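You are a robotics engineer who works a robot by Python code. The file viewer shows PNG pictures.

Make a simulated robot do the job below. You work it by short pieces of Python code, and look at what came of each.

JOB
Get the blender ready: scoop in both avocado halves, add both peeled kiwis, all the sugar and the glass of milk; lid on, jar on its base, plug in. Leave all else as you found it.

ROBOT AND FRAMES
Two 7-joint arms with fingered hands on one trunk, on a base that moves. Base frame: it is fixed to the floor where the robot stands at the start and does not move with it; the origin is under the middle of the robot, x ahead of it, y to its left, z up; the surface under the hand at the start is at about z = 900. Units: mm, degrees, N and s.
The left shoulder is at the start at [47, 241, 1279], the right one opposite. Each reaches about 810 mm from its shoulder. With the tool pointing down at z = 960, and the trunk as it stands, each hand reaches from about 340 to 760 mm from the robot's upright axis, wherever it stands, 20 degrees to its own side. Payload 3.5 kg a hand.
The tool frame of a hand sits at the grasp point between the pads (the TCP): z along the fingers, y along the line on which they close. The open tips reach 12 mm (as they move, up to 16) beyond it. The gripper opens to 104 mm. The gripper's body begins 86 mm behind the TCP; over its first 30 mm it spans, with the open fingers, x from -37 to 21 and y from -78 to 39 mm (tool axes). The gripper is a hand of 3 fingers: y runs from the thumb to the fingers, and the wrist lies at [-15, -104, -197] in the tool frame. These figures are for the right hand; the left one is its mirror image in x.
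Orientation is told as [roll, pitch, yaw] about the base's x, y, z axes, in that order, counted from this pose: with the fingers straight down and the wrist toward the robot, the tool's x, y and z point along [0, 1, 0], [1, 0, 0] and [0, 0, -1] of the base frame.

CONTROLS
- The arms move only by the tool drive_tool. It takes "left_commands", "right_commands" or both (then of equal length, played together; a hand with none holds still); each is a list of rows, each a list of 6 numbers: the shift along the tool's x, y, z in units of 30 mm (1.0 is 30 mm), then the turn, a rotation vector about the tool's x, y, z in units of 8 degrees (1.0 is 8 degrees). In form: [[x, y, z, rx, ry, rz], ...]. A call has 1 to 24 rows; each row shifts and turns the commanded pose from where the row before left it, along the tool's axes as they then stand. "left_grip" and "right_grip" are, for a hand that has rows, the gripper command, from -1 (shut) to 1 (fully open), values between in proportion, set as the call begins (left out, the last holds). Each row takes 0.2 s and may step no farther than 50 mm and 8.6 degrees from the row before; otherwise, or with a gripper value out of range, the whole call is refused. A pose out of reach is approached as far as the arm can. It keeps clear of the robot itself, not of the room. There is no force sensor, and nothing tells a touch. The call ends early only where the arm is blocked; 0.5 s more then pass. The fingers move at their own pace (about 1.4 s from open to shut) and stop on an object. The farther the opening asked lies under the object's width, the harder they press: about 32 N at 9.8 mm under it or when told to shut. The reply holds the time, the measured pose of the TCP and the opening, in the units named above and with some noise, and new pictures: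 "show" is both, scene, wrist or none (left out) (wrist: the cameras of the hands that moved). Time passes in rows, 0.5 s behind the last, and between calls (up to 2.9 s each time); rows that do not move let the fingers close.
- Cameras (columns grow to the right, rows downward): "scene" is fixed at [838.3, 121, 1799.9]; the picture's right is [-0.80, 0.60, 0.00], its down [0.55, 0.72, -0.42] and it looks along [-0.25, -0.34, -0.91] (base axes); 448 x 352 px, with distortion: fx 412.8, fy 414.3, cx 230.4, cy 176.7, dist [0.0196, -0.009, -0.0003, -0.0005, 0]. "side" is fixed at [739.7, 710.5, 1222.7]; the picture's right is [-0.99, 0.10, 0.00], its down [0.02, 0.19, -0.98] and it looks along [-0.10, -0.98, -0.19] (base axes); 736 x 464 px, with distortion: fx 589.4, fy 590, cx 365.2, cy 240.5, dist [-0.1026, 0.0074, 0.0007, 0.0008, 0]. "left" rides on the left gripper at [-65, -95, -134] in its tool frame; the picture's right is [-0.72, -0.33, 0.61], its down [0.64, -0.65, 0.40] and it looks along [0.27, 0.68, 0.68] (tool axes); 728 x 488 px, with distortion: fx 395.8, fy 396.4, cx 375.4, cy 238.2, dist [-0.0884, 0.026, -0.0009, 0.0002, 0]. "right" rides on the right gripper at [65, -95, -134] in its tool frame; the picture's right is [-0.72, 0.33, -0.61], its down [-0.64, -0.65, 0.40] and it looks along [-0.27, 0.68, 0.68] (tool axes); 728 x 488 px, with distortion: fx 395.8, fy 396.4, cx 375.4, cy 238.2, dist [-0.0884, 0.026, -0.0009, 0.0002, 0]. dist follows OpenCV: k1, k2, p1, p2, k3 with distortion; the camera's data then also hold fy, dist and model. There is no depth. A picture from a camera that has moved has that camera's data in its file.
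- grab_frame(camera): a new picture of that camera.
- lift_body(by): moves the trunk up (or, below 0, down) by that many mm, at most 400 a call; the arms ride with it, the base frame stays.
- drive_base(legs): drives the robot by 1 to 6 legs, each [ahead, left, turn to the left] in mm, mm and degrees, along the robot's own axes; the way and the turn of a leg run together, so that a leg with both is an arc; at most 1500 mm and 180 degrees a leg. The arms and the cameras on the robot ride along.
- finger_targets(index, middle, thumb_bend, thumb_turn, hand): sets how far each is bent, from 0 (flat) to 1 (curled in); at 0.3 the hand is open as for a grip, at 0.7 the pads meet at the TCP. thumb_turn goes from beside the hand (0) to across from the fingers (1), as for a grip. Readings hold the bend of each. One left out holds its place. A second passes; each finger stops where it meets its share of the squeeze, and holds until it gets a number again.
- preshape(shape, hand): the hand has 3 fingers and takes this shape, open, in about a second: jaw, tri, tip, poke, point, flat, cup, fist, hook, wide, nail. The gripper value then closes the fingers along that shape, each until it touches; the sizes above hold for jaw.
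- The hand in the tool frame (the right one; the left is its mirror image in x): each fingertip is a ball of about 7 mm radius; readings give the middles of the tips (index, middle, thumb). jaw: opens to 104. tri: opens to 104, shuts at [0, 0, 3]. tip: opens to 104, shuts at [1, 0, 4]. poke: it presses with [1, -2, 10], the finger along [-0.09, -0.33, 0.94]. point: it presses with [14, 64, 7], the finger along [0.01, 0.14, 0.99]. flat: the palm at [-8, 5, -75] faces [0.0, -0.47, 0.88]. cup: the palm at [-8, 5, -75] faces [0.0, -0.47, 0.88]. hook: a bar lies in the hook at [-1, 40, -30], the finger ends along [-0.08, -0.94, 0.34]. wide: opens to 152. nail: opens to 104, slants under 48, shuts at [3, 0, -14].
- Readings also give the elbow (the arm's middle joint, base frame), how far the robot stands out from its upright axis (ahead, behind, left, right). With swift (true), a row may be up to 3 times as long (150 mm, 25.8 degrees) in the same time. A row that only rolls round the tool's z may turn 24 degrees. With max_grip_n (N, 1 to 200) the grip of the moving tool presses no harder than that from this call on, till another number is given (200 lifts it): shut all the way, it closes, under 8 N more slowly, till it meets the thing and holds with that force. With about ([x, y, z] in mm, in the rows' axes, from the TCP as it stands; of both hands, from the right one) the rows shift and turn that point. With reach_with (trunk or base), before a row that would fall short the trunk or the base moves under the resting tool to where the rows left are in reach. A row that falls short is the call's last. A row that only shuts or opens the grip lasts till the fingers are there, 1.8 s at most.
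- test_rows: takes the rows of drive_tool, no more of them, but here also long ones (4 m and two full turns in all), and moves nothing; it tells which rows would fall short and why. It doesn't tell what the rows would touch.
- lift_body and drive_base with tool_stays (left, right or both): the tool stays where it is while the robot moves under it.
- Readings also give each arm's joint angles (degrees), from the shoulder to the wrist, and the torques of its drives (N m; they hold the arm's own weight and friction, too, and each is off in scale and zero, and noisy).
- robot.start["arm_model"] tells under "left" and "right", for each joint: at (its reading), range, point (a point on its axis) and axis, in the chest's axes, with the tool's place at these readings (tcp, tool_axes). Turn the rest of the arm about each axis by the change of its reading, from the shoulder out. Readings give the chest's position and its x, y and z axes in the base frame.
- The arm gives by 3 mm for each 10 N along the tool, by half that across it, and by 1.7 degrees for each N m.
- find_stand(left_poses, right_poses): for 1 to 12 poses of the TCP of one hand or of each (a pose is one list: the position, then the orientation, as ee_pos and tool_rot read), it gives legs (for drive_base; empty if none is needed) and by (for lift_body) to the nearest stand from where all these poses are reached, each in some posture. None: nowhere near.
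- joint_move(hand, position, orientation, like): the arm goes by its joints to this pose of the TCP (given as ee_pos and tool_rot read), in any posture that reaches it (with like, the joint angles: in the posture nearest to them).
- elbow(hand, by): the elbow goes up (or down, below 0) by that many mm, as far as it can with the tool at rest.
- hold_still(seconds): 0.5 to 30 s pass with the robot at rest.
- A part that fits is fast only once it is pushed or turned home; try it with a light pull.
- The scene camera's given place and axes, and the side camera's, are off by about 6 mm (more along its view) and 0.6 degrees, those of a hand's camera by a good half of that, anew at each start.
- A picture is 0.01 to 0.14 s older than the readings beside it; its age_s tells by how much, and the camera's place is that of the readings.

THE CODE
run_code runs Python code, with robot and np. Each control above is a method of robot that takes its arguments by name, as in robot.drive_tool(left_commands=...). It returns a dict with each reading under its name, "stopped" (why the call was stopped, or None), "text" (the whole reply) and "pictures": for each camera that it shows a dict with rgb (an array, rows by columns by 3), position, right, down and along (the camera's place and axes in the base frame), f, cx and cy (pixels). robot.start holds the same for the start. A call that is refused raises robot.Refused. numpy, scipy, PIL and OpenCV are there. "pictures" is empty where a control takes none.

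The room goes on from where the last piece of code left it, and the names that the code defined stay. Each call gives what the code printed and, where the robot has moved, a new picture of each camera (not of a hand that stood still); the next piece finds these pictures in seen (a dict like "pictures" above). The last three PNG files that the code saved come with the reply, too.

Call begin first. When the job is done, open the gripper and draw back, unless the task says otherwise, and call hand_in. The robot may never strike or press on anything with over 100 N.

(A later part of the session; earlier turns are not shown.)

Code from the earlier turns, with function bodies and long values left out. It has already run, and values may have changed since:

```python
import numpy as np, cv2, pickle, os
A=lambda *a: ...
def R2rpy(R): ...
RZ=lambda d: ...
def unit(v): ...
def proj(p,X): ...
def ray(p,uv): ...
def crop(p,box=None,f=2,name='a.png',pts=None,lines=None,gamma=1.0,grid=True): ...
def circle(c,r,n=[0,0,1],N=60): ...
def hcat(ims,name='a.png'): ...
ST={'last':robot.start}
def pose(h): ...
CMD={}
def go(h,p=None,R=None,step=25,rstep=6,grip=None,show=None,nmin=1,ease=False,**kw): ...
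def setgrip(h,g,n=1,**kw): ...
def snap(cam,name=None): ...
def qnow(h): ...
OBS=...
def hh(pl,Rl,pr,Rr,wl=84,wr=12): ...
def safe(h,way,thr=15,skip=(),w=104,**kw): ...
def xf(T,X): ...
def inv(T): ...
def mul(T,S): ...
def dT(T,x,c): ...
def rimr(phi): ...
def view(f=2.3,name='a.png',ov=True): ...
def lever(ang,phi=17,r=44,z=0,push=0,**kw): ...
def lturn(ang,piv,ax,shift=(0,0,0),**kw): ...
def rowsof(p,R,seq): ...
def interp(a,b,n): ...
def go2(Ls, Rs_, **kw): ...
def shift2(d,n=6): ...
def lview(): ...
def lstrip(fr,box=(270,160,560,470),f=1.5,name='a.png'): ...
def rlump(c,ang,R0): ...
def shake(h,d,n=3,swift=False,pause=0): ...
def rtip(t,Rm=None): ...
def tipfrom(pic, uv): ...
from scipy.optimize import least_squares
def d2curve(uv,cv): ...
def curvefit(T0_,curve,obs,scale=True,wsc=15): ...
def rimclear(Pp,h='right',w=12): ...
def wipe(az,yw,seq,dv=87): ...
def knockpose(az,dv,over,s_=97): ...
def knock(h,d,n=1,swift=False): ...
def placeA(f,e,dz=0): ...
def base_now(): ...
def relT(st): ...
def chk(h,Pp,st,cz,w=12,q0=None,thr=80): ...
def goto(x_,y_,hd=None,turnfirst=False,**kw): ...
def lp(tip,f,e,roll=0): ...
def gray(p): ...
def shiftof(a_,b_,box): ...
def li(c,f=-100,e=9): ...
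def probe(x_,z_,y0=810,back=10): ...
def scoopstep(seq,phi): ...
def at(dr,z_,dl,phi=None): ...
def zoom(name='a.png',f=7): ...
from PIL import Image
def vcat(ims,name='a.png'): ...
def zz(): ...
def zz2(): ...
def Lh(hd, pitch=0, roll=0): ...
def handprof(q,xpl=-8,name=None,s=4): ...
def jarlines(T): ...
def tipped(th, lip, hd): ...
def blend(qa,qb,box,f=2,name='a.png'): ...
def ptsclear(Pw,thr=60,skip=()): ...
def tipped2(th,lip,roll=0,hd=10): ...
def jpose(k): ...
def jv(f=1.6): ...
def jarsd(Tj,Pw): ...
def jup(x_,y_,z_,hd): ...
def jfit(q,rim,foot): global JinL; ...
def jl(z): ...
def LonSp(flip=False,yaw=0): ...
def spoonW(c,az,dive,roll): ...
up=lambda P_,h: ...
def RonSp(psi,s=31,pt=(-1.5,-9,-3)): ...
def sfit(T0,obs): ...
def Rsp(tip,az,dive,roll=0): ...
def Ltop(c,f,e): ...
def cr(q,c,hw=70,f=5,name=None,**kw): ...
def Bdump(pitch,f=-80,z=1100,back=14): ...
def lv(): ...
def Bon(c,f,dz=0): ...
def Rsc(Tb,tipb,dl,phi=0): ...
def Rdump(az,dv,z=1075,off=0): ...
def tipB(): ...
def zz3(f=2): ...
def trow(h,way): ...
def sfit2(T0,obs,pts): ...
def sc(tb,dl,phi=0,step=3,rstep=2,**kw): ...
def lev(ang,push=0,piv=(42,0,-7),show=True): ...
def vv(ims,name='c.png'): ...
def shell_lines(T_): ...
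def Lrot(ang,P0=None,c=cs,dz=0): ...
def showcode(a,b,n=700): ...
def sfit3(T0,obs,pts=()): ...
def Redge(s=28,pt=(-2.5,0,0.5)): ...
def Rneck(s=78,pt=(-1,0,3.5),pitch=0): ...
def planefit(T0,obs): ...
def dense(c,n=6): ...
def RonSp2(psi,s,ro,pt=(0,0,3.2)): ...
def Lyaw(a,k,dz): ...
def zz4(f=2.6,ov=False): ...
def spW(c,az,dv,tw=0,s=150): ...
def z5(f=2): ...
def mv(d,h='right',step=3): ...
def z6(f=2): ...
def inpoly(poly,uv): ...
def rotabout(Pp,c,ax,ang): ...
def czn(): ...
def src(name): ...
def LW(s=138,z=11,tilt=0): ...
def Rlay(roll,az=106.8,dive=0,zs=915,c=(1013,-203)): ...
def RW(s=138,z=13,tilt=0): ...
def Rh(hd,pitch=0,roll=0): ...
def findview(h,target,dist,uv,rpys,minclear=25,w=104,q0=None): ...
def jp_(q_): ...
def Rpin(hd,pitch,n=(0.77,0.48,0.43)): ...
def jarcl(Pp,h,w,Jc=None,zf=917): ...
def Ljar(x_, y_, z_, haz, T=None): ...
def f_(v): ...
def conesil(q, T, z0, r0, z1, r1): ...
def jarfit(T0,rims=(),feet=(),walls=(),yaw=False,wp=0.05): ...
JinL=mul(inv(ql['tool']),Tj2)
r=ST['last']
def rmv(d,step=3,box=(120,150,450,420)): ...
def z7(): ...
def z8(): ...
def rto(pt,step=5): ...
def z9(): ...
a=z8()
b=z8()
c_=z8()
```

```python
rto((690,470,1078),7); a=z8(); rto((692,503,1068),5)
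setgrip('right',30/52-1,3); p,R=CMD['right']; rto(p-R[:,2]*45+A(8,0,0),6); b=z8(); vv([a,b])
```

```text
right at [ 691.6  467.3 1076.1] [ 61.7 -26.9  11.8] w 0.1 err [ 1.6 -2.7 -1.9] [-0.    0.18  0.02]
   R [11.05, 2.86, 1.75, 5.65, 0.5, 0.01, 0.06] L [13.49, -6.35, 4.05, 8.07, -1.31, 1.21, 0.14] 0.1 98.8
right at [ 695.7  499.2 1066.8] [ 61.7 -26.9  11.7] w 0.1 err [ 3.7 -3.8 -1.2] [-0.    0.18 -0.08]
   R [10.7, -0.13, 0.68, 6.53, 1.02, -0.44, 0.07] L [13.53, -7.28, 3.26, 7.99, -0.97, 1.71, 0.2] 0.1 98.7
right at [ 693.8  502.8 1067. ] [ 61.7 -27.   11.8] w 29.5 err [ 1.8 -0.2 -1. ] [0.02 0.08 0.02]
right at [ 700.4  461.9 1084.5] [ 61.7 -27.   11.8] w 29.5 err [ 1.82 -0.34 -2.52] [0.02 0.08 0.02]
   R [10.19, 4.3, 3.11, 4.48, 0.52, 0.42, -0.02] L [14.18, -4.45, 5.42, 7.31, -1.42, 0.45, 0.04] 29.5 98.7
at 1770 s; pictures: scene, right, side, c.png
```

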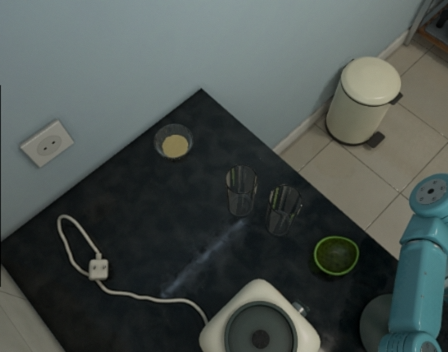

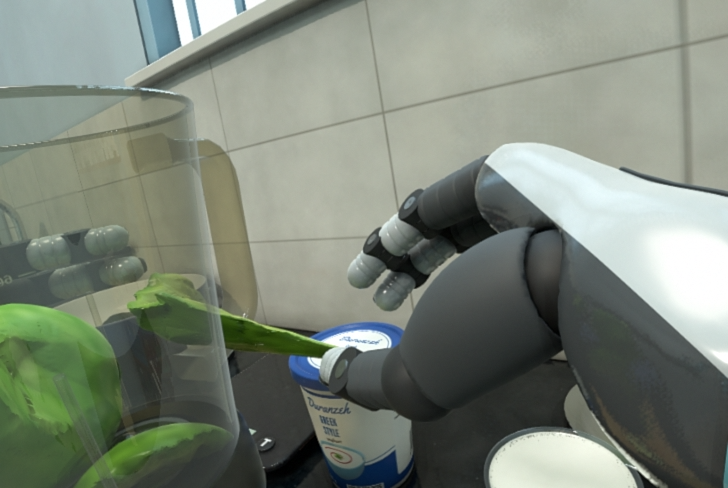

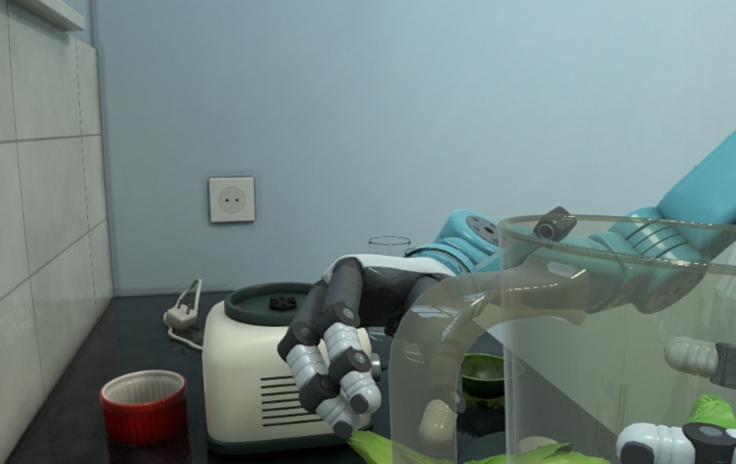

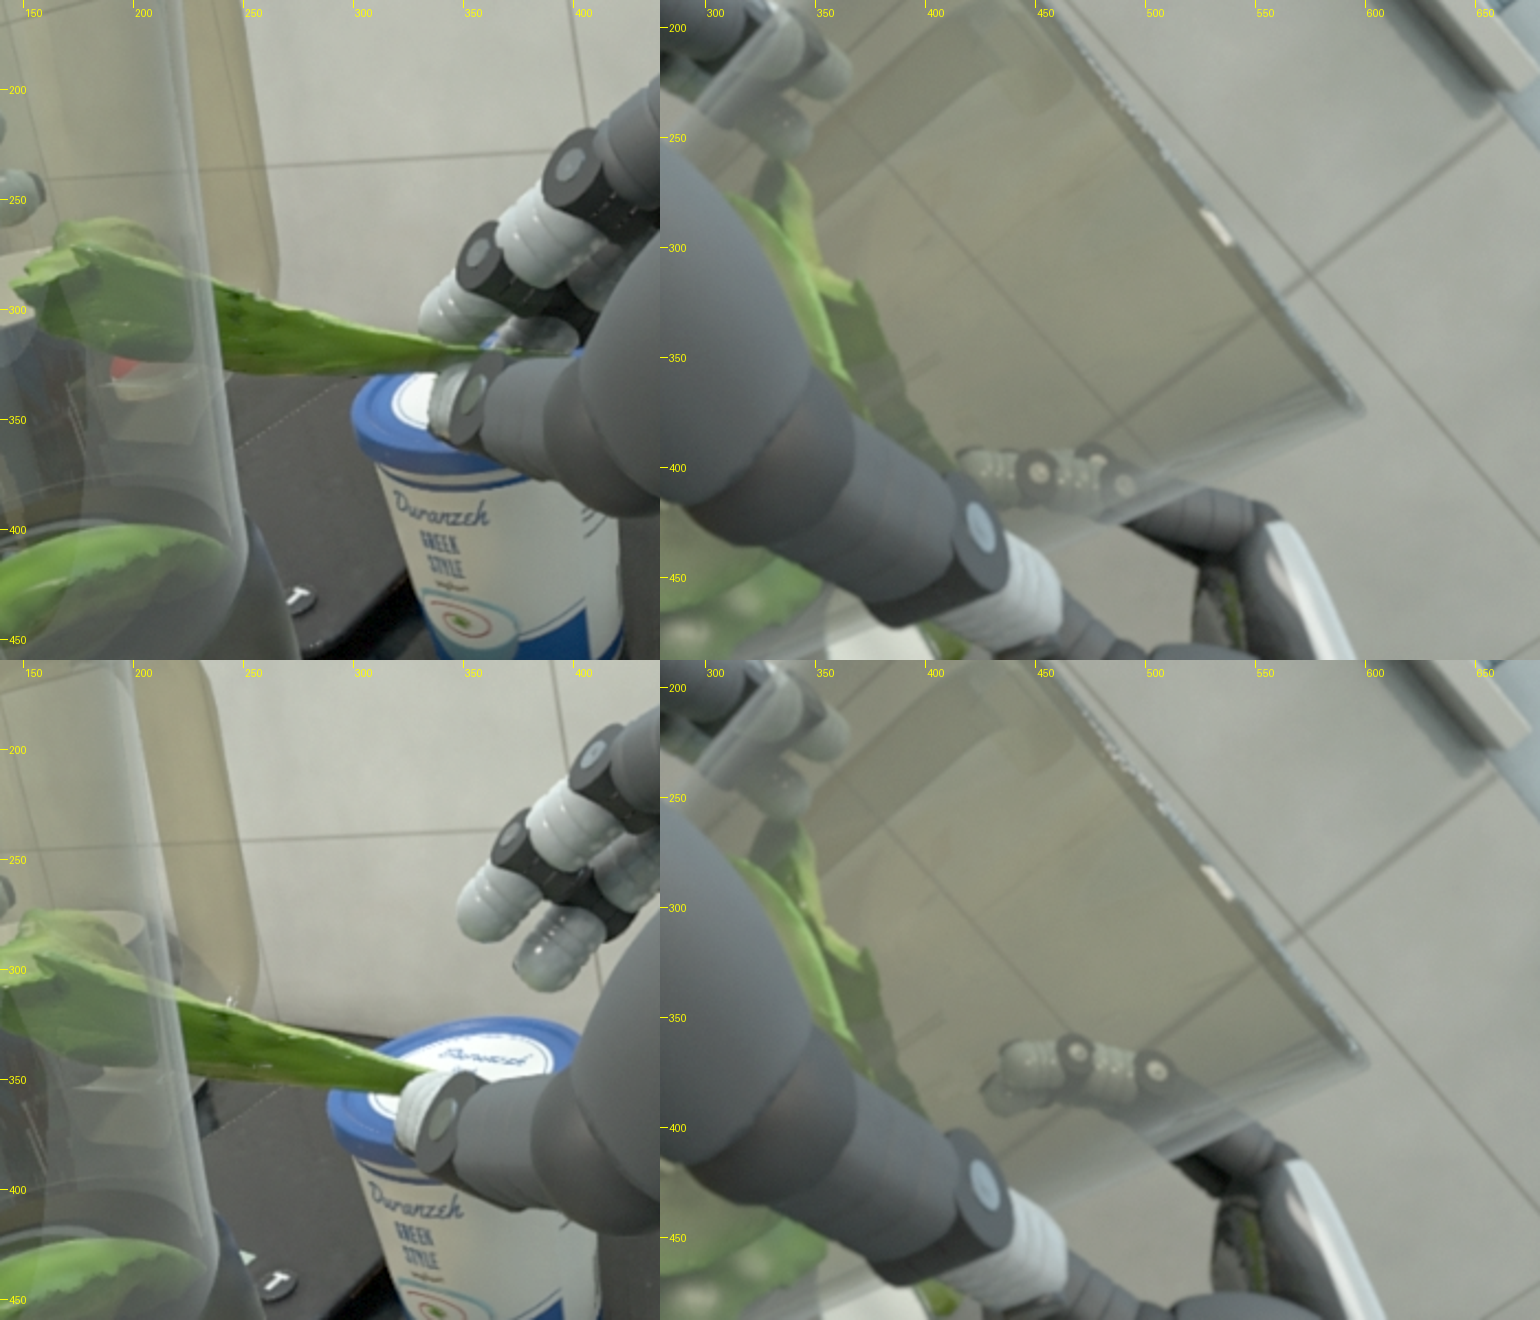

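```python
ql=snap('left'); qr=snap('right'); Tj=mul(ql['tool'],JinL)
Tj2=jarfit(Tj,rims=[(qr,[(0,87),(50,86),(100,87),(150,90),(185,98),(190,110),(150,124),(100,133),(50,141),(0,148)]),(ql,[(393,119),(450,177),(500,235),(560,308),(600,368)])],
           feet=[],walls=[(qr,[(199,140),(218,270),(238,420)]),(ql,[(550,392),(490,420)])])
print(Tj2[0].round(1),Tj2[1][:,2].round(3))
for haz in (0,-15,-30):
    Pl=Ljar(600,540,1020,haz); print(haz,Pl[0].round(),np.round(R2rpy(Pl[1])),chk('left',Pl,base_now(),czn(),w=110,thr=0)[:2])
    a_=haz-15; 
    for dh in (-20,0):
        Rp=Rh(a_+180+dh,15); Pr=(A(600,540,1095)+RZ(a_)@A(66,0,0),Rp); print('    ',a_+180+dh,chk('right',Pr,base_now(),czn(),w=10,thr=40),hh(*Pl,*Pr,110,10))
print(qnow('left'),qnow('right'))
hcat([crop(qr,(0,60,400,488),1.8,None,lines=jarlines(Tj2),gamma=.8),crop(ql,(120,60,640,488),1.8,None,lines=jarlines(Tj2),gamma=.8)],'c.png')
```

```text
[ 1.3  0.4 -2.5  1.4  2.5] rms 2.35
[ 618.6  537.2 1010.5] [-0.02 -0.04  1.  ]
0 [ 597.  545. 1134.] [-91.  -0.  31.] ([46, 22, -66, 98, -28, -22, 164], 0.0)
     145 ([74, 12, -30, 7, 111, -92, -24], 19.9, {'jar': (-29, 'hand11'), 'jarh': (-1, 'hand7')}) (28, 'hand8', 'hand8')
     165 ([77, 11, -29, 7, 103, -108, -26], 80.5, {'jar': (-29, 'hand8'), 'jarh': (-21, 'hand6')}) (26, 'hand8', 'hand7')
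-15 [ 598.  545. 1134.] [-91.  -0.  16.] ([53, 24, -68, 88, -26, 2, 170], 0.1)
     130 ([50, 27, -26, 56, 112, -69, 1], 0.1, {'jar': (-28, 'hand11'), 'jarh': (23, 'hand7')}) (28, 'hand8', 'hand8')
     150 ([74, 13, -30, 8, 109, -97, -24], 27.9, {'jar': (-31, 'hand8'), 'jarh': (8, 'hand6')}) (26, 'hand8', 'hand7')
-30 [ 600.  545. 1134.] [-91.  -0.   1.] ([59, 20, -69, 71, -23, 27, 170], 0.0)
     115 ([35, 35, -23, 83, 104, -48, 18], 0.2, {'jar': (-27, 'hand8')}) (28, 'hand8', 'hand8')
     135 ([52, 27, -27, 52, 114, -75, -3], 0.0, {'jar': (-31, 'hand8'), 'jarh': (36, 'hand6')}) (26, 'hand8', 'hand7')
[ 36.5   8.7 -62.   94.3 -50.4 -42.  166.8] [ 26.5  32.1 -15.1  86.2  96.4 -29.7  -6.9]
at 1770 s; pictures: c.png
```

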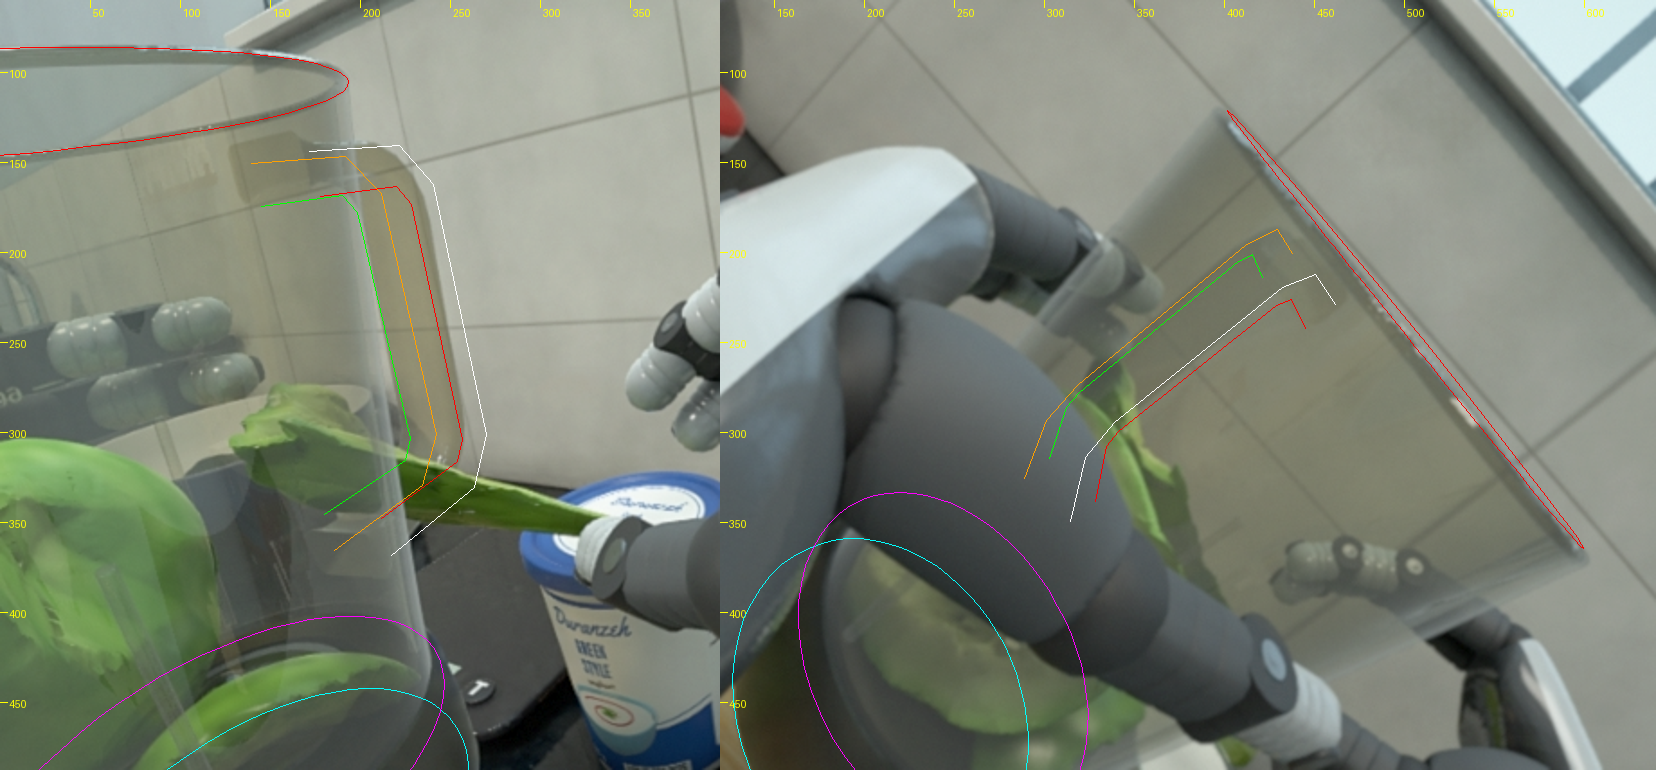

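```python
JinL=mul(inv(ql['tool']),Tj2)
p,R=CMD['right']; safe('right',[(p+A(18,-25,25),R),(A(725,360,1140),R)],thr=10,w=30,skip=('jar',),step=12)
Pl=Ljar(590,545,1025,-30); print(trow('left',[Pl]))
safe('left',[Pl],thr=0,w=114,skip=('jar','jarh'),step=8,rstep=3)
OBS['jar']=(590,545,66,1200); OBS['jarh']=(676,495,20,1192)
Rp=Rh(135,15); root=A(590,545,1100)+RZ(-42)@A(55,0,0)
Pv=(root-Rp[:,2]*95+Rp[:,1]*25+A(0,0,-15),Rp); print(chk('right',Pv,base_now(),czn(),w=10,thr=50))
setgrip('right',-1,2,max_grip_n=200)
safe('right',[Pv],thr=10,w=10,step=15)
qr=snap('right'); ql=snap('left'); Tj=mul(ql['tool'],JinL)
crop(qr,(100,130,450,440),4,'c.png',gamma=.8)
```

```text
right at [ 727.   357.8 1139.9] [ 61.7 -27.   11.8] w 29.5 err [ 2.  -2.2 -0.1] [0.02 0.08 0.02]
every row is in reach
left fingertips at the last pose, as now bent (base frame): [[650.0, 552.0, 1147.0], [647.0, 549.0, 1130.0], [528.0, 551.0, 1139.0]]
left at [ 588.6  552.  1141.3] [-93.8  -1.    1. ] w 98.6 err [-0.19  0.97  0.41] [ 0.24 -0.11  0.16]
([66, 24, -27, 26, 112, -85, -13], 17.1, {'jarh': (15, 'hand8')})
right at [ 727.3  358.1 1139.6] [ 61.7 -27.   11.8] w 0.2 err [ 2.3 -1.9 -0.4] [0.02 0.08 0.02]
Traceback (most recent call last):
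  File "code467", line 9, in <module>
    safe('right',[Pv],thr=10,w=10,step=15)
    ~~~~^^^^^^^^^^^^^^^^^^^^^^^^^^^^^^^^^^
  File "code44", line 10, in safe
    if bad or worst>3: raise RuntimeError('unsafe %s ikerr %.1f q %s'%(bad,worst,np.round(q)))
                       ^^^^^^^^^^^^^^^^^^^^^^^^^^^^^^^^^^^^^^^^^^^^^^^^^^^^^^^^^^^^^^^^^^^^^^^
RuntimeError: unsafe {} ikerr 25.2 q [ 74.  19. -26.   9. 109. -90. -20.]
at 1779 s; pictures: scene, right, left, side
```

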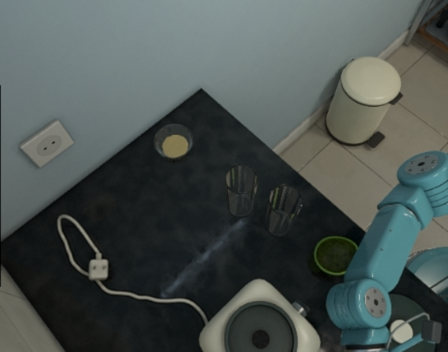

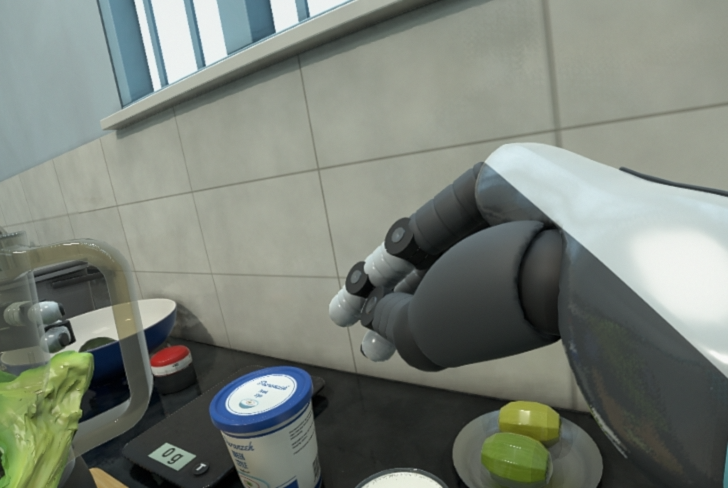

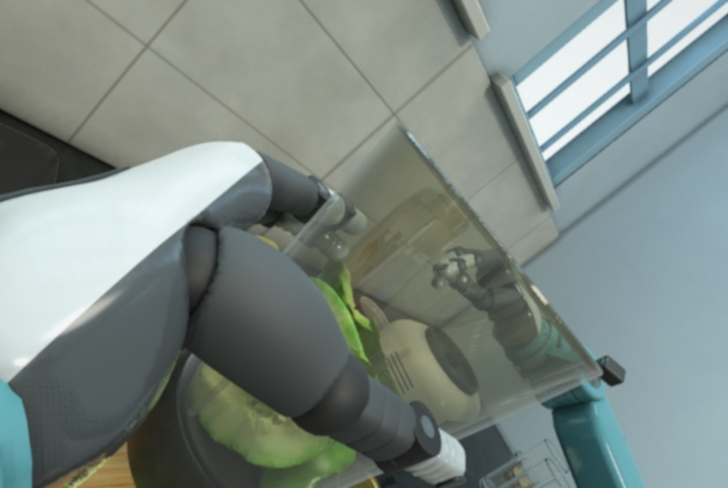

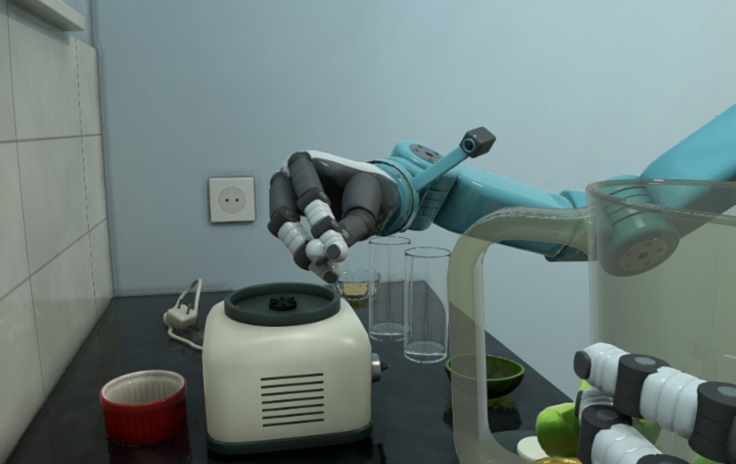

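```python
setgrip('right',12/52-1,2,max_grip_n=8); setgrip('right',2/52-1,2)
Rp=Rh(122,15); Pv=(root-Rp[:,2]*85+Rp[:,1]*5+A(0,0,-30),Rp); print(chk('right',Pv,base_now(),czn(),w=10,thr=50))
safe('right',[Pv],thr=10,w=10,step=15)
qr=snap('right'); ql=snap('left'); Tj=mul(ql['tool'],JinL)
crop(qr,(60,100,410,440),3.6,'c.png',gamma=.8,pts=[root])
```

```text
right at [ 727.3  358.1 1139.6] [ 61.7 -27.   11.8] w 9.3 err [ 2.3 -1.9 -0.4] [0.02 0.08 0.02]
right at [ 727.3  358.1 1139.6] [ 61.7 -27.   11.8] w 0.2 err [ 2.3 -1.9 -0.4] [0.02 0.08 0.02]
([44, 34, -21, 62, 114, -66, 2], 0.2, {'base': (35, 'hand0'), 'jarh': (12, 'hand8')})
right at [ 680.   437.3 1089.3] [75.1  0.1 32.1] w 0.2 err [ 1.38 -3.92 -2.7 ] [0.03 0.14 0.1 ]
at 1784 s; pictures: scene, right, side, c.png
```

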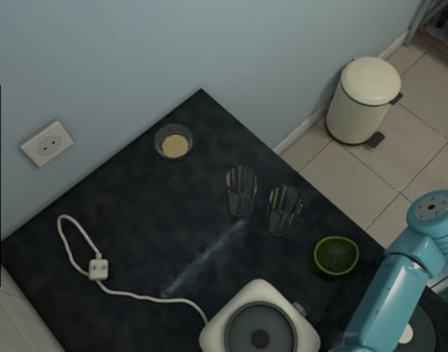

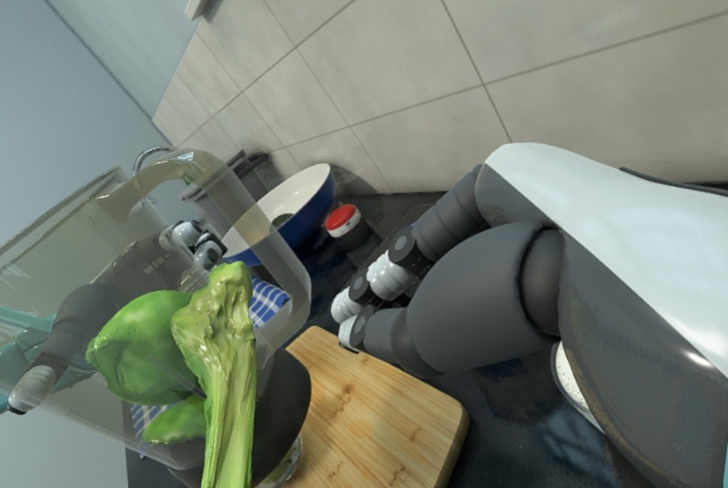

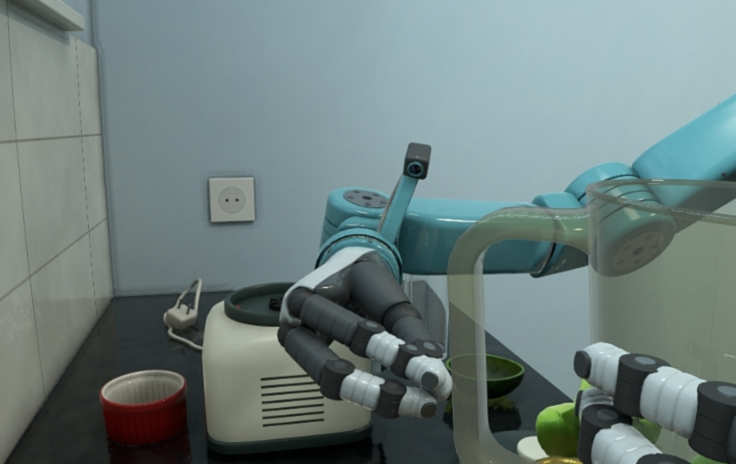

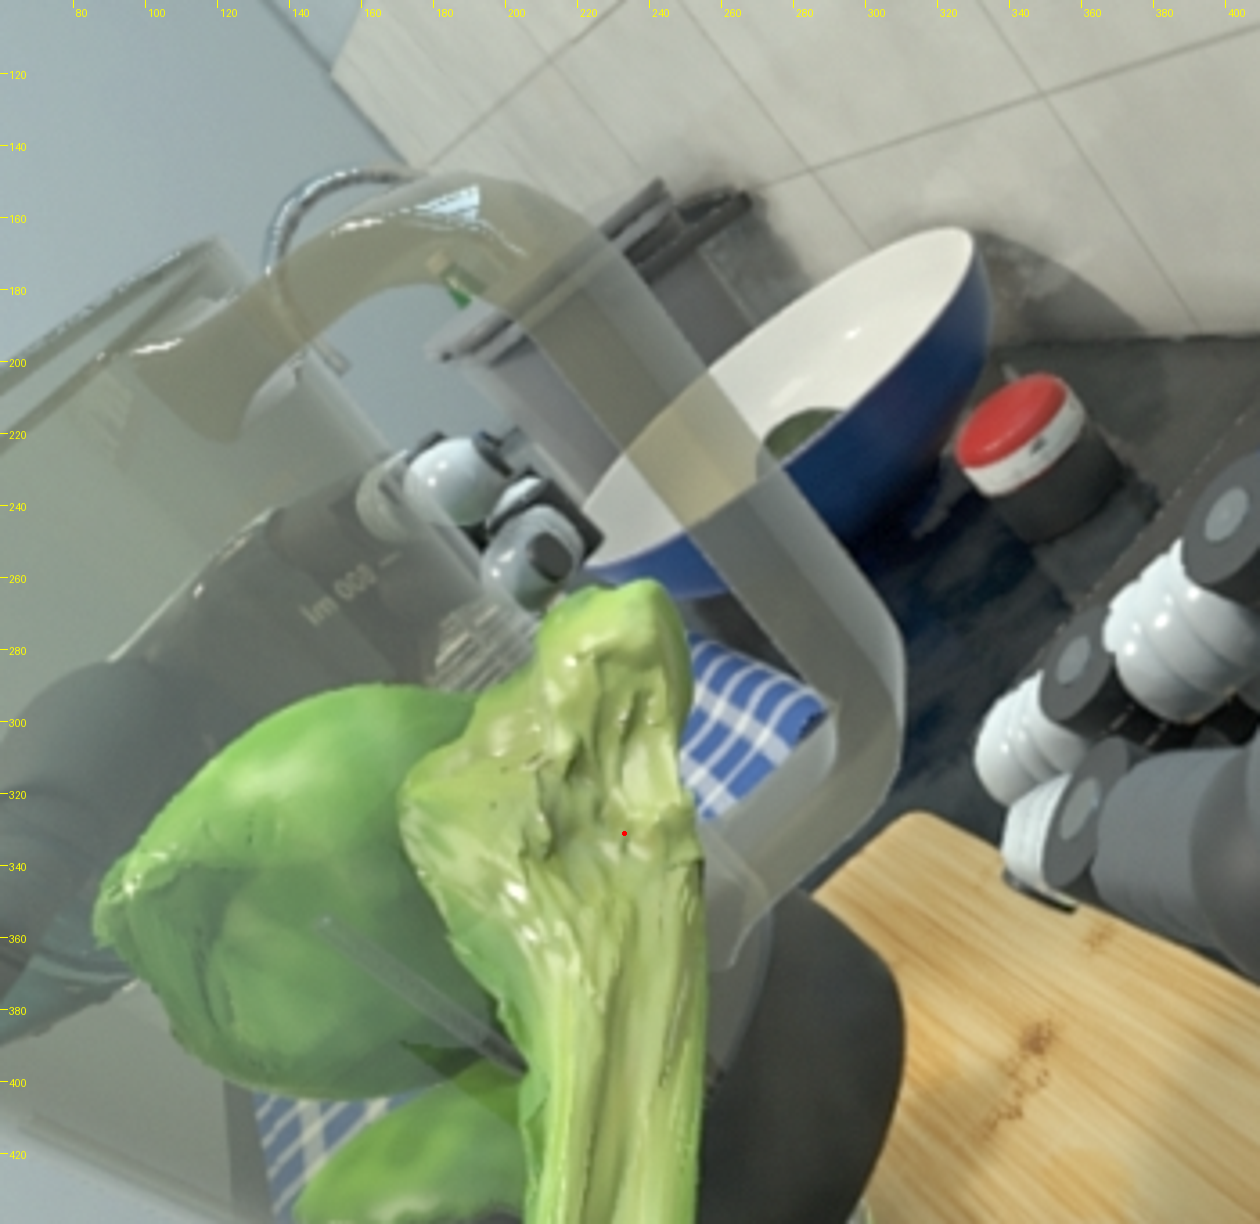

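```python
qA=qr; TjA=Tj
def oncyl(q,uv,T,r):
    o=xf(inv(T),A(q['position']))[0]; d=T[1].T@ray(q,uv).reshape(3); a=d[:2]@d[:2]; b=2*o[:2]@d[:2]; c=o[:2]@o[:2]-r*r; t=(-b-np.sqrt(max(b*b-4*a*c,0)))/(2*a); pj=o+t*d
    pw=xf(T,pj)[0]; return pw.round(),'az',np.round(np.degrees(np.arctan2(pw[1]-T[0][1],pw[0]-T[0][0]))),'zj',pj[2].round()
for uv,r_ in [((210,280),55),((205,320),54),((200,385),53),((232,335),62),((228,375),65),((255,365),56),((230,265),66)]: print(uv,oncyl(qr,uv,Tj,r_))
for hd_,pt in [(115,25),(115,35),(105,30)]:
    Rq=Rpin(hd_,pt,(0,0,1)); c0=A(590,545,1095)+RZ(-58)@A(66,0,0)
    print(hd_,pt,chk('right',(c0,Rq),base_now(),czn(),w=45,thr=45),chk('right',(c0-Rq[:,2]*60,Rq),base_now(),czn(),w=45,thr=45),hh(*CMD['left'],c0,Rq,110,45),chk('right',(c0+A(0,0,150),Rq),base_now(),czn(),w=10,thr=0)[:2])
```

```text
(210, 280) (array([ 640.,  527., 1124.]), 'az', np.float64(-24.0), 'zj', np.float64(99.0))
(205, 320) (array([ 625.,  509., 1115.]), 'az', np.float64(-49.0), 'zj', np.float64(90.0))
(200, 385) (array([ 602.,  498., 1095.]), 'az', np.float64(-77.0), 'zj', np.float64(70.0))
(232, 335) (array([ 630.,  502., 1101.]), 'az', np.float64(-50.0), 'zj', np.float64(76.0))
(228, 375) (array([ 616.,  490., 1092.]), 'az', np.float64(-66.0), 'zj', np.float64(67.0))
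(255, 365) (array([ 625.,  506., 1077.]), 'az', np.float64(-50.0), 'zj', np.float64(52.0))
(230, 265) (array([ 653.,  533., 1121.]), 'az', np.float64(-14.0), 'zj', np.float64(96.0))
115 25 ([67, 14, -12, 9, 115, -109, -105], 1.4, {'base': (33, 'hand0'), 'jar': (-30, 'hand8'), 'jarh': (6, 'hand6')}) ([64, 20, -8, 19, 116, -111, -96], 10.0, {'base': (17, 'hand0'), 'jar': (24, 'hand8'), 'jarh': (17, 'hand8')}) (28, 'hand8', 'hand8') ([61, 19, -8, 52, 123, -96, -70], 0.0)
115 35 ([58, 18, -15, 35, 115, -101, -92], 0.2, {'jar': (-34, 'hand8'), 'jarh': (6, 'hand6')}) ([65, 22, -15, 27, 115, -107, -91], 0.1, {'jar': (15, 'hand8'), 'jarh': (14, 'hand8')}) (27, 'hand8', 'hand7') ([64, 21, -13, 55, 118, -96, -67], 0.0)
105 30 ([45, 20, -9, 54, 117, -89, -86], 0.0, {'base': (40, 'hand0'), 'jar': (-31, 'hand8'), 'jarh': (9, 'hand6')}) ([47, 25, -6, 54, 120, -93, -82], 0.0, {'base': (39, 'hand0'), 'jar': (19, 'hand8'), 'jarh': (21, 'hand8')}) (25, 'hand8', 'hand8') ([53, 23, -8, 71, 118, -83, -62], 0.0)
at 1784 s; pictures: none, as the robot has not moved
```

```python
def jarfit(T0,rims=(),feet=(),walls=(),yaw=False,wp=0.05,pts=()):
    cR=circle(A(0,0,174),60.7); cF=circle(A(0,0,0),50)
    def mk(v): return dT(T0,np.r_[v,0] if not yaw else v,A(0,0,115))
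    def f_(v):
        Tt=mk(v); o=[d2curve(np.array(uv,float),proj(q,xf(Tt,cR))) for q,uv in rims]+[d2curve(np.array(uv,float),proj(q,xf(Tt,cF))) for q,uv in feet]
        for q,uv in walls:
            o.append(np.minimum(*[d2curve(np.array(uv,float),proj(q,L_)) for L_ in conesil(q,Tt,28,47.5,174,60.7)]))
        return np.concatenate(o+[v*wp])
    s=least_squares(f_,np.zeros(6 if yaw else 5),loss='soft_l1'); print(s.x.round(1),'rms',np.sqrt(np.mean(s.fun**2)).round(2)); return mk(s.x)
def jl(q,T): return jarlines(T)+conesil(q,T,28,47.5,174,60.7)
Rq=Rpin(110,32,(0,0,1)); c0=A(590,545,1062)+RZ(-60)@A(56,0,0); Ppre=(c0-Rq[:,2]*45+A(0,0,-18),Rq)
print(chk('right',Ppre,base_now(),czn(),w=10,thr=45),chk('right',(c0,Rq),base_now(),czn(),w=10,thr=45))
hcat([crop(qr,(0,130,340,488),2.3,None,lines=jl(qr,Tj),gamma=.8),crop(ql,(110,100,620,488),2.1,None,lines=jl(ql,Tj),gamma=.8)],'c.png')
```

```text
([53, 20, -12, 34, 116, -100, -95], 0.0, {'base': (6, 'hand0'), 'jar': (4, 'hand8'), 'jarh': (18, 'hand8')}) ([50, 17, -12, 40, 116, -95, -94], 0.0, {'base': (36, 'hand0'), 'jar': (-33, 'hand8'), 'jarh': (11, 'hand6')})
at 1784 s; pictures: c.png
```

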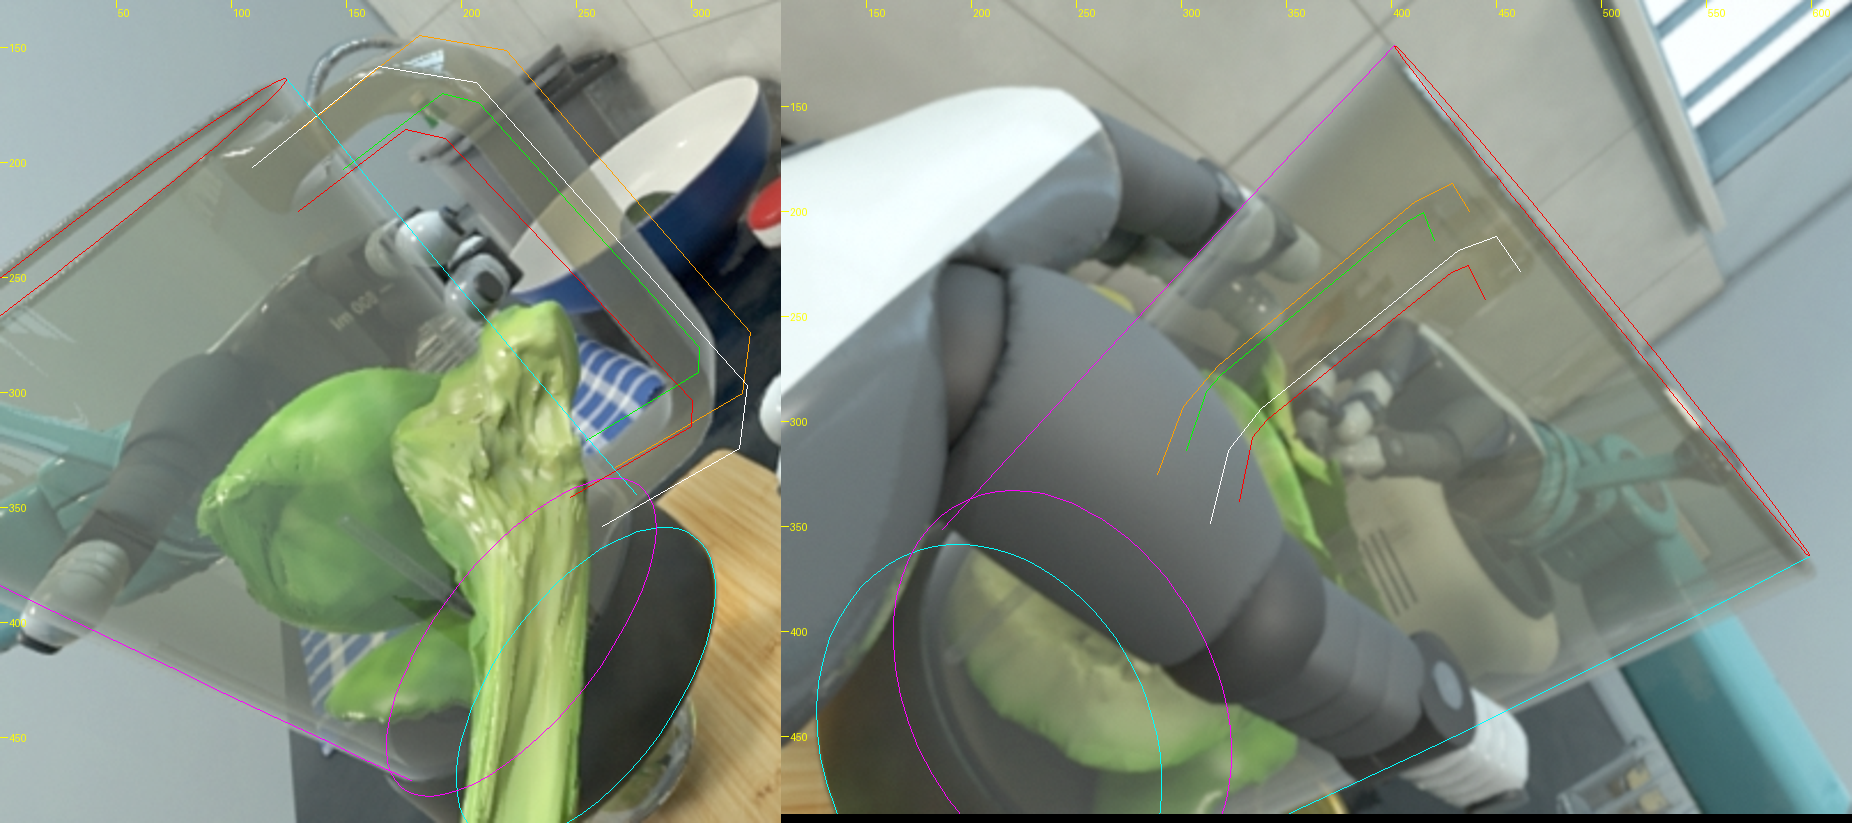

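```python
JinL=mul(JinL,(A(0,0,0),RZ(-6)))
p,R=CMD['left']; safe('left',[(p+A(0,0,35),R)],thr=0,w=114,skip=('jar','jarh'),step=10)
Tj=mul(pose('left'),JinL); print(Tj[0].round(1),Tj[1].round(2)); OBS['jar']=(590,545,66,1235); OBS['jarh']=(671,486,20,1228)
def jw(az,r,zj,T=None):
    T=mul(pose('left'),JinL) if T is None else T
    e=A(np.cos(np.radians(az)),np.sin(np.radians(az)),0); zz=T[1][:,2]; e=unit(e-zz*(e@zz)); return T[0]+zz*zj+e*r
def rwall(zj): return 47.5+(zj-28)*(60.7-47.5)/146
Rq=Rpin(110,32,(0,0,1))
def scr(az,zj,gap): return (jw(az,rwall(zj)+7+gap,zj)-Rq@A(0,5,3),Rq)
Ppre=scr(-66,30,45); print(Ppre[0],chk('right',Ppre,base_now(),czn(),w=10,thr=45))
safe('right',[(Ppre[0]+A(25,-15,10),CMD['right'][1]),(Ppre[0]+A(20,-15,0),Rq),Ppre],thr=3,w=10,step=12,rstep=6)
qr=snap('right'); ql=snap('left'); r=ST['last']; print(r['right_fingertips'],r['right_joint torques'],r['left_joint torques'])
crop(qr,(60,100,480,488),3,'c.png',gamma=.7,lines=jl(qr,Tj))
```

```text
left at [ 590.   553.7 1175.6] [-93.8  -1.1   1.2] w 98.6 err [ 1.21  2.67 -0.29] [ 0.25 -0.21  0.36]
[ 591.7  548.2 1059.7] [[-0.81 -0.58 -0.  ]
 [ 0.58 -0.81 -0.  ]
 [-0.   -0.01  1.  ]]
[ 633.88  452.1  1086.8 ] ([53, 22, -11, 38, 117, -100, -92], 0.2, {'base': (15, 'hand0'), 'jar': (13, 'hand8'), 'jarh': (11, 'hand8')})
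Traceback (most recent call last):
  File "code471", line 11, in <module>
    safe('right',[(Ppre[0]+A(25,-15,10),CMD['right'][1]),(Ppre[0]+A(20,-15,0),Rq),Ppre],thr=3,w=10,step=12,rstep=6)
    ~~~~^^^^^^^^^^^^^^^^^^^^^^^^^^^^^^^^^^^^^^^^^^^^^^^^^^^^^^^^^^^^^^^^^^^^^^^^^^^^^^^^^^^^^^^^^^^^^^^^^^^^^^^^^^^
  File "code44", line 10, in safe
    if bad or worst>3: raise RuntimeError('unsafe %s ikerr %.1f q %s'%(bad,worst,np.round(q)))
                       ^^^^^^^^^^^^^^^^^^^^^^^^^^^^^^^^^^^^^^^^^^^^^^^^^^^^^^^^^^^^^^^^^^^^^^^
RuntimeError: unsafe {} ikerr 8.0 q [  54.   21.  -10.   35.  115. -102.  -93.]
at 1787 s; pictures: scene, left, side
```

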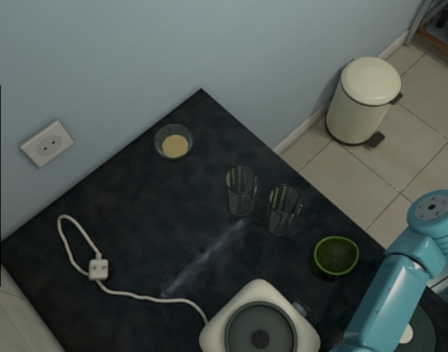

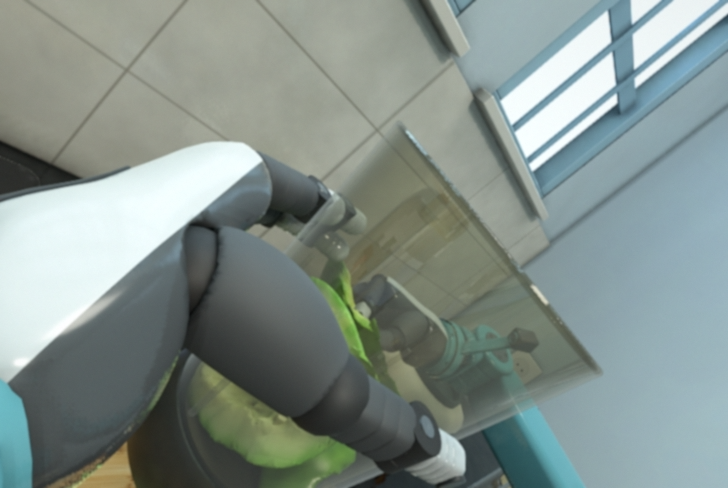

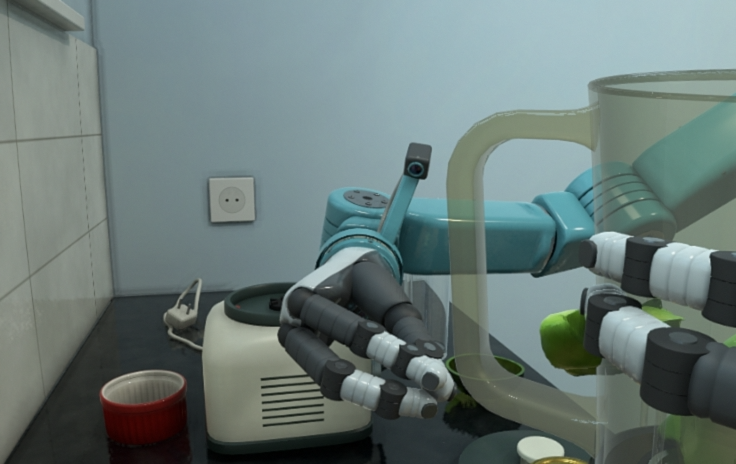

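```python
Rq=Rpin(103,32,(0,0,1)); Ppre=scr(-66,30,45); print(Ppre[0],chk('right',Ppre,base_now(),czn(),w=10,thr=45))
safe('right',[(Ppre[0]+A(12,-10,0),Rh(108,25)),(Ppre[0]+A(5,-8,0),Rq),Ppre],thr=3,w=10,step=12,rstep=6)
qr=snap('right'); ql=snap('left'); r=ST['last']; print(r['right_fingertips'],r['right_joint torques'],r['left_joint torques'])
crop(qr,(60,100,480,488),3,'c.png',gamma=.7,lines=jl(qr,Tj))
```

```text
[ 633.27  451.92 1086.8 ] ([43, 24, -7, 54, 118, -90, -86], 0.0, {'base': (16, 'hand0'), 'jar': (13, 'hand8'), 'jarh': (10, 'hand8')})
right at [ 636.4  451.5 1085.7] [ -0.1 -57.8 103.1] w 0.2 err [ 3.13 -0.42 -1.1 ] [-0.18 -0.1   0.02]
[[7.4, 0.4, 3.8], [-7.8, 4.0, 2.9], [-1.5, -5.2, 3.0]] [12.5, 3.21, 1.53, 4.47, 0.86, 0.08, 0.06] [17.77, -0.89, 9.25, 3.34, 0.98, 0.94, 0.08]
at 1793 s; pictures: scene, right, side, c.png
```

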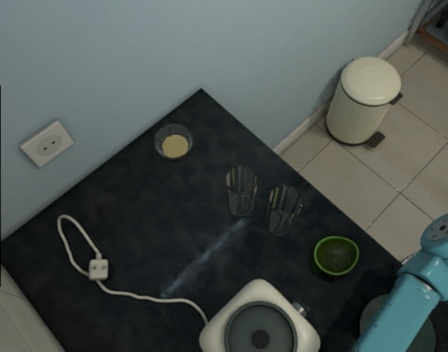

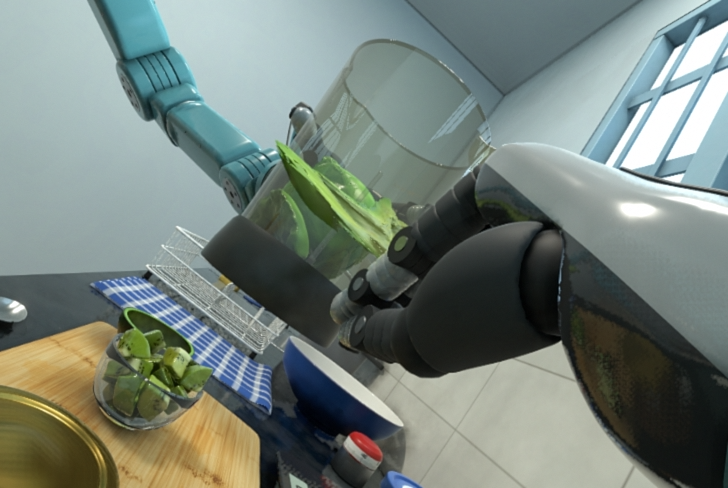

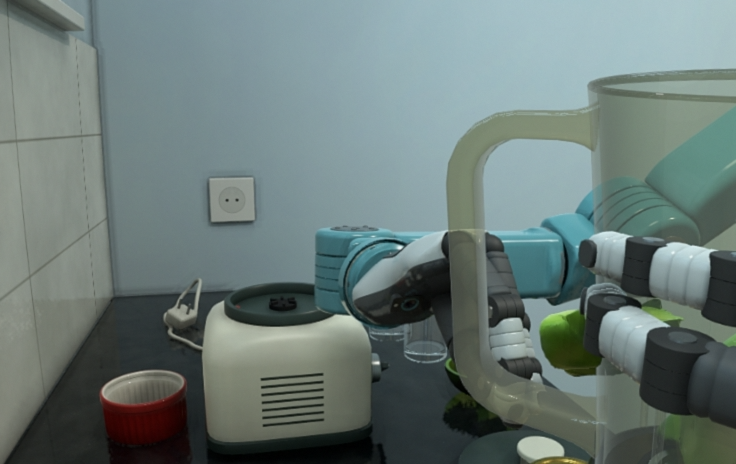

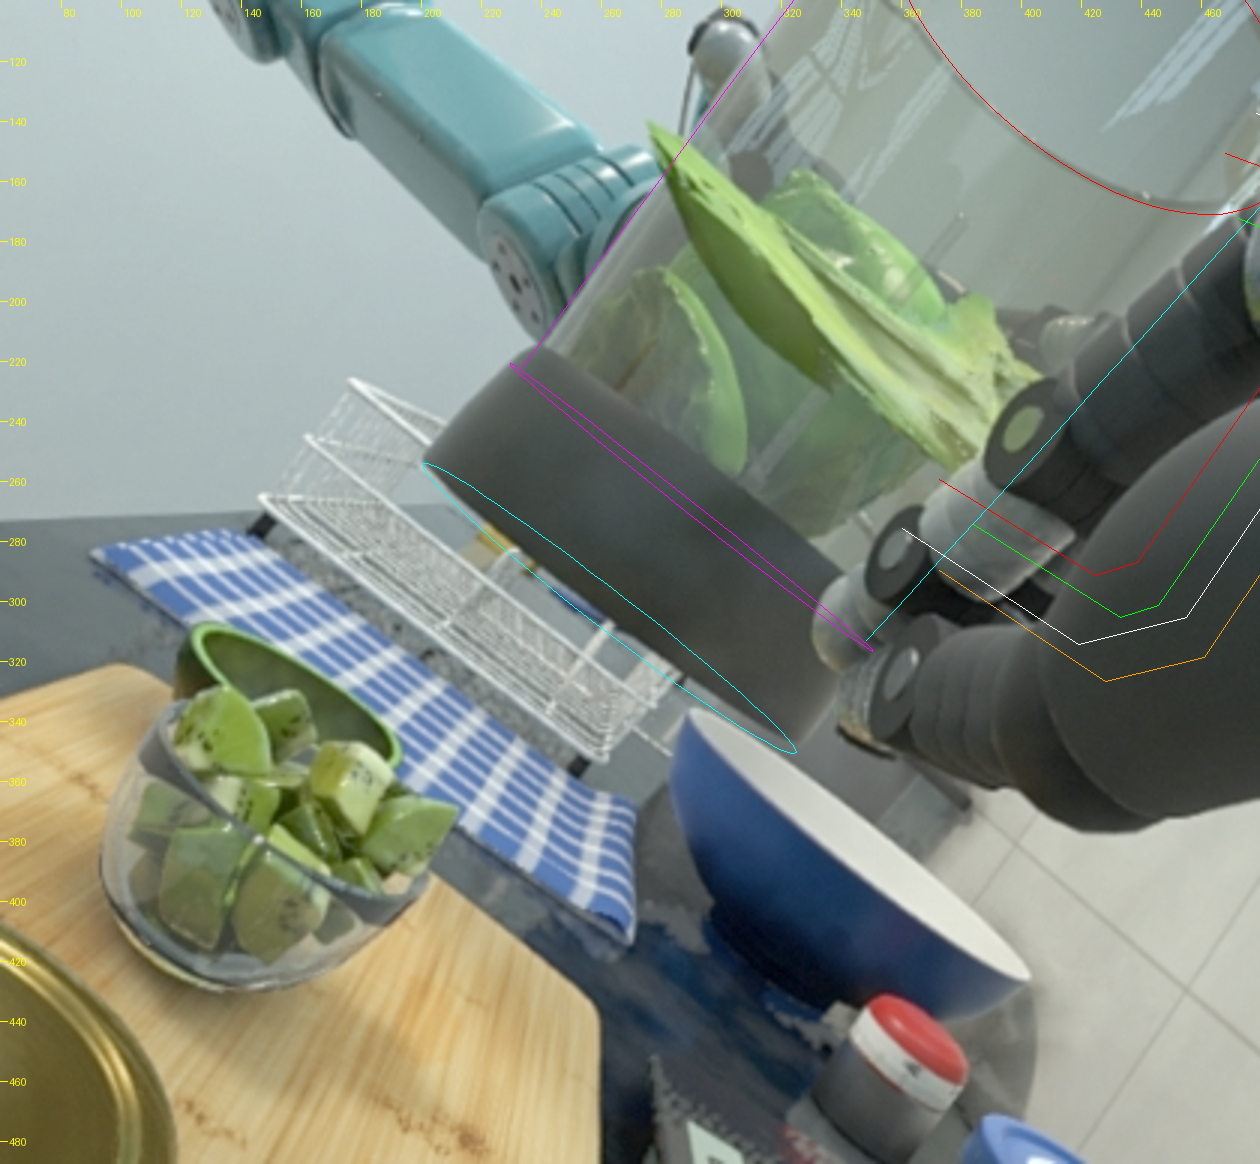

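```python
offR=CMD['right'][0]-pose('right')[0]
def scrto(az,zj,gap,step=3,box=(240,110,500,380)):
    p,R=scr(az,zj,gap); go('right',p+offR,R,step=step); r=ST['last']; print('   R',r['right_joint torques'],'L',r['left_joint torques'],r['right_fingertips'])
    return crop(snap('right'),box,2,None,gamma=.7)
ims=[scrto(-66,41,12,6),scrto(-66,43,0),scrto(-66,56,-1)]; hcat(ims,'c.png')
```

```text
right at [ 619.3  479.7 1097.1] [  0.3 -57.7 102.8] w 0.2 err [ 2.42 -1.64 -1.97] [-0.33  0.09  0.05]
   R [12.71, 1.55, 1.68, 4.82, 1.28, 0.1, 0.04] L [17.46, -1.66, 8.28, 3.68, 0.76, 0.8, 0.02] [[8.9, 1.0, 2.6], [-9.4, 3.2, 3.0], [-1.7, -3.4, 3.2]]
right at [ 614.8  488.8 1098.6] [  0.3 -57.9 102.5] w 0.2 err [ 3.23 -4.03 -2.3 ] [-0.13  0.13 -0.25]
   R [13.4, 0.16, 1.17, 5.9, 1.6, 0.01, 0.09] L [16.78, -2.4, 7.6, 3.78, 0.63, 0.82, 0.08] [[9.4, 0.0, 3.7], [-9.0, 1.2, 2.7], [0.3, -4.9, 3.7]]
right at [ 615.9  492.2 1114.5] [  0.4 -58.  102.6] w 0.2 err [ 3.81 -2.42 -1.4 ] [-0.05  0.21 -0.06]
   R [14.52, -0.46, 0.49, 5.83, 1.59, 0.26, 0.1] L [15.45, -4.07, 7.18, 4.49, 0.53, 1.0, -0.01] [[7.7, 0.8, 3.1], [-9.8, -0.3, 3.0], [-0.4, -4.8, 4.3]]
at 1800 s; pictures: scene, right, left, side, c.png
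```

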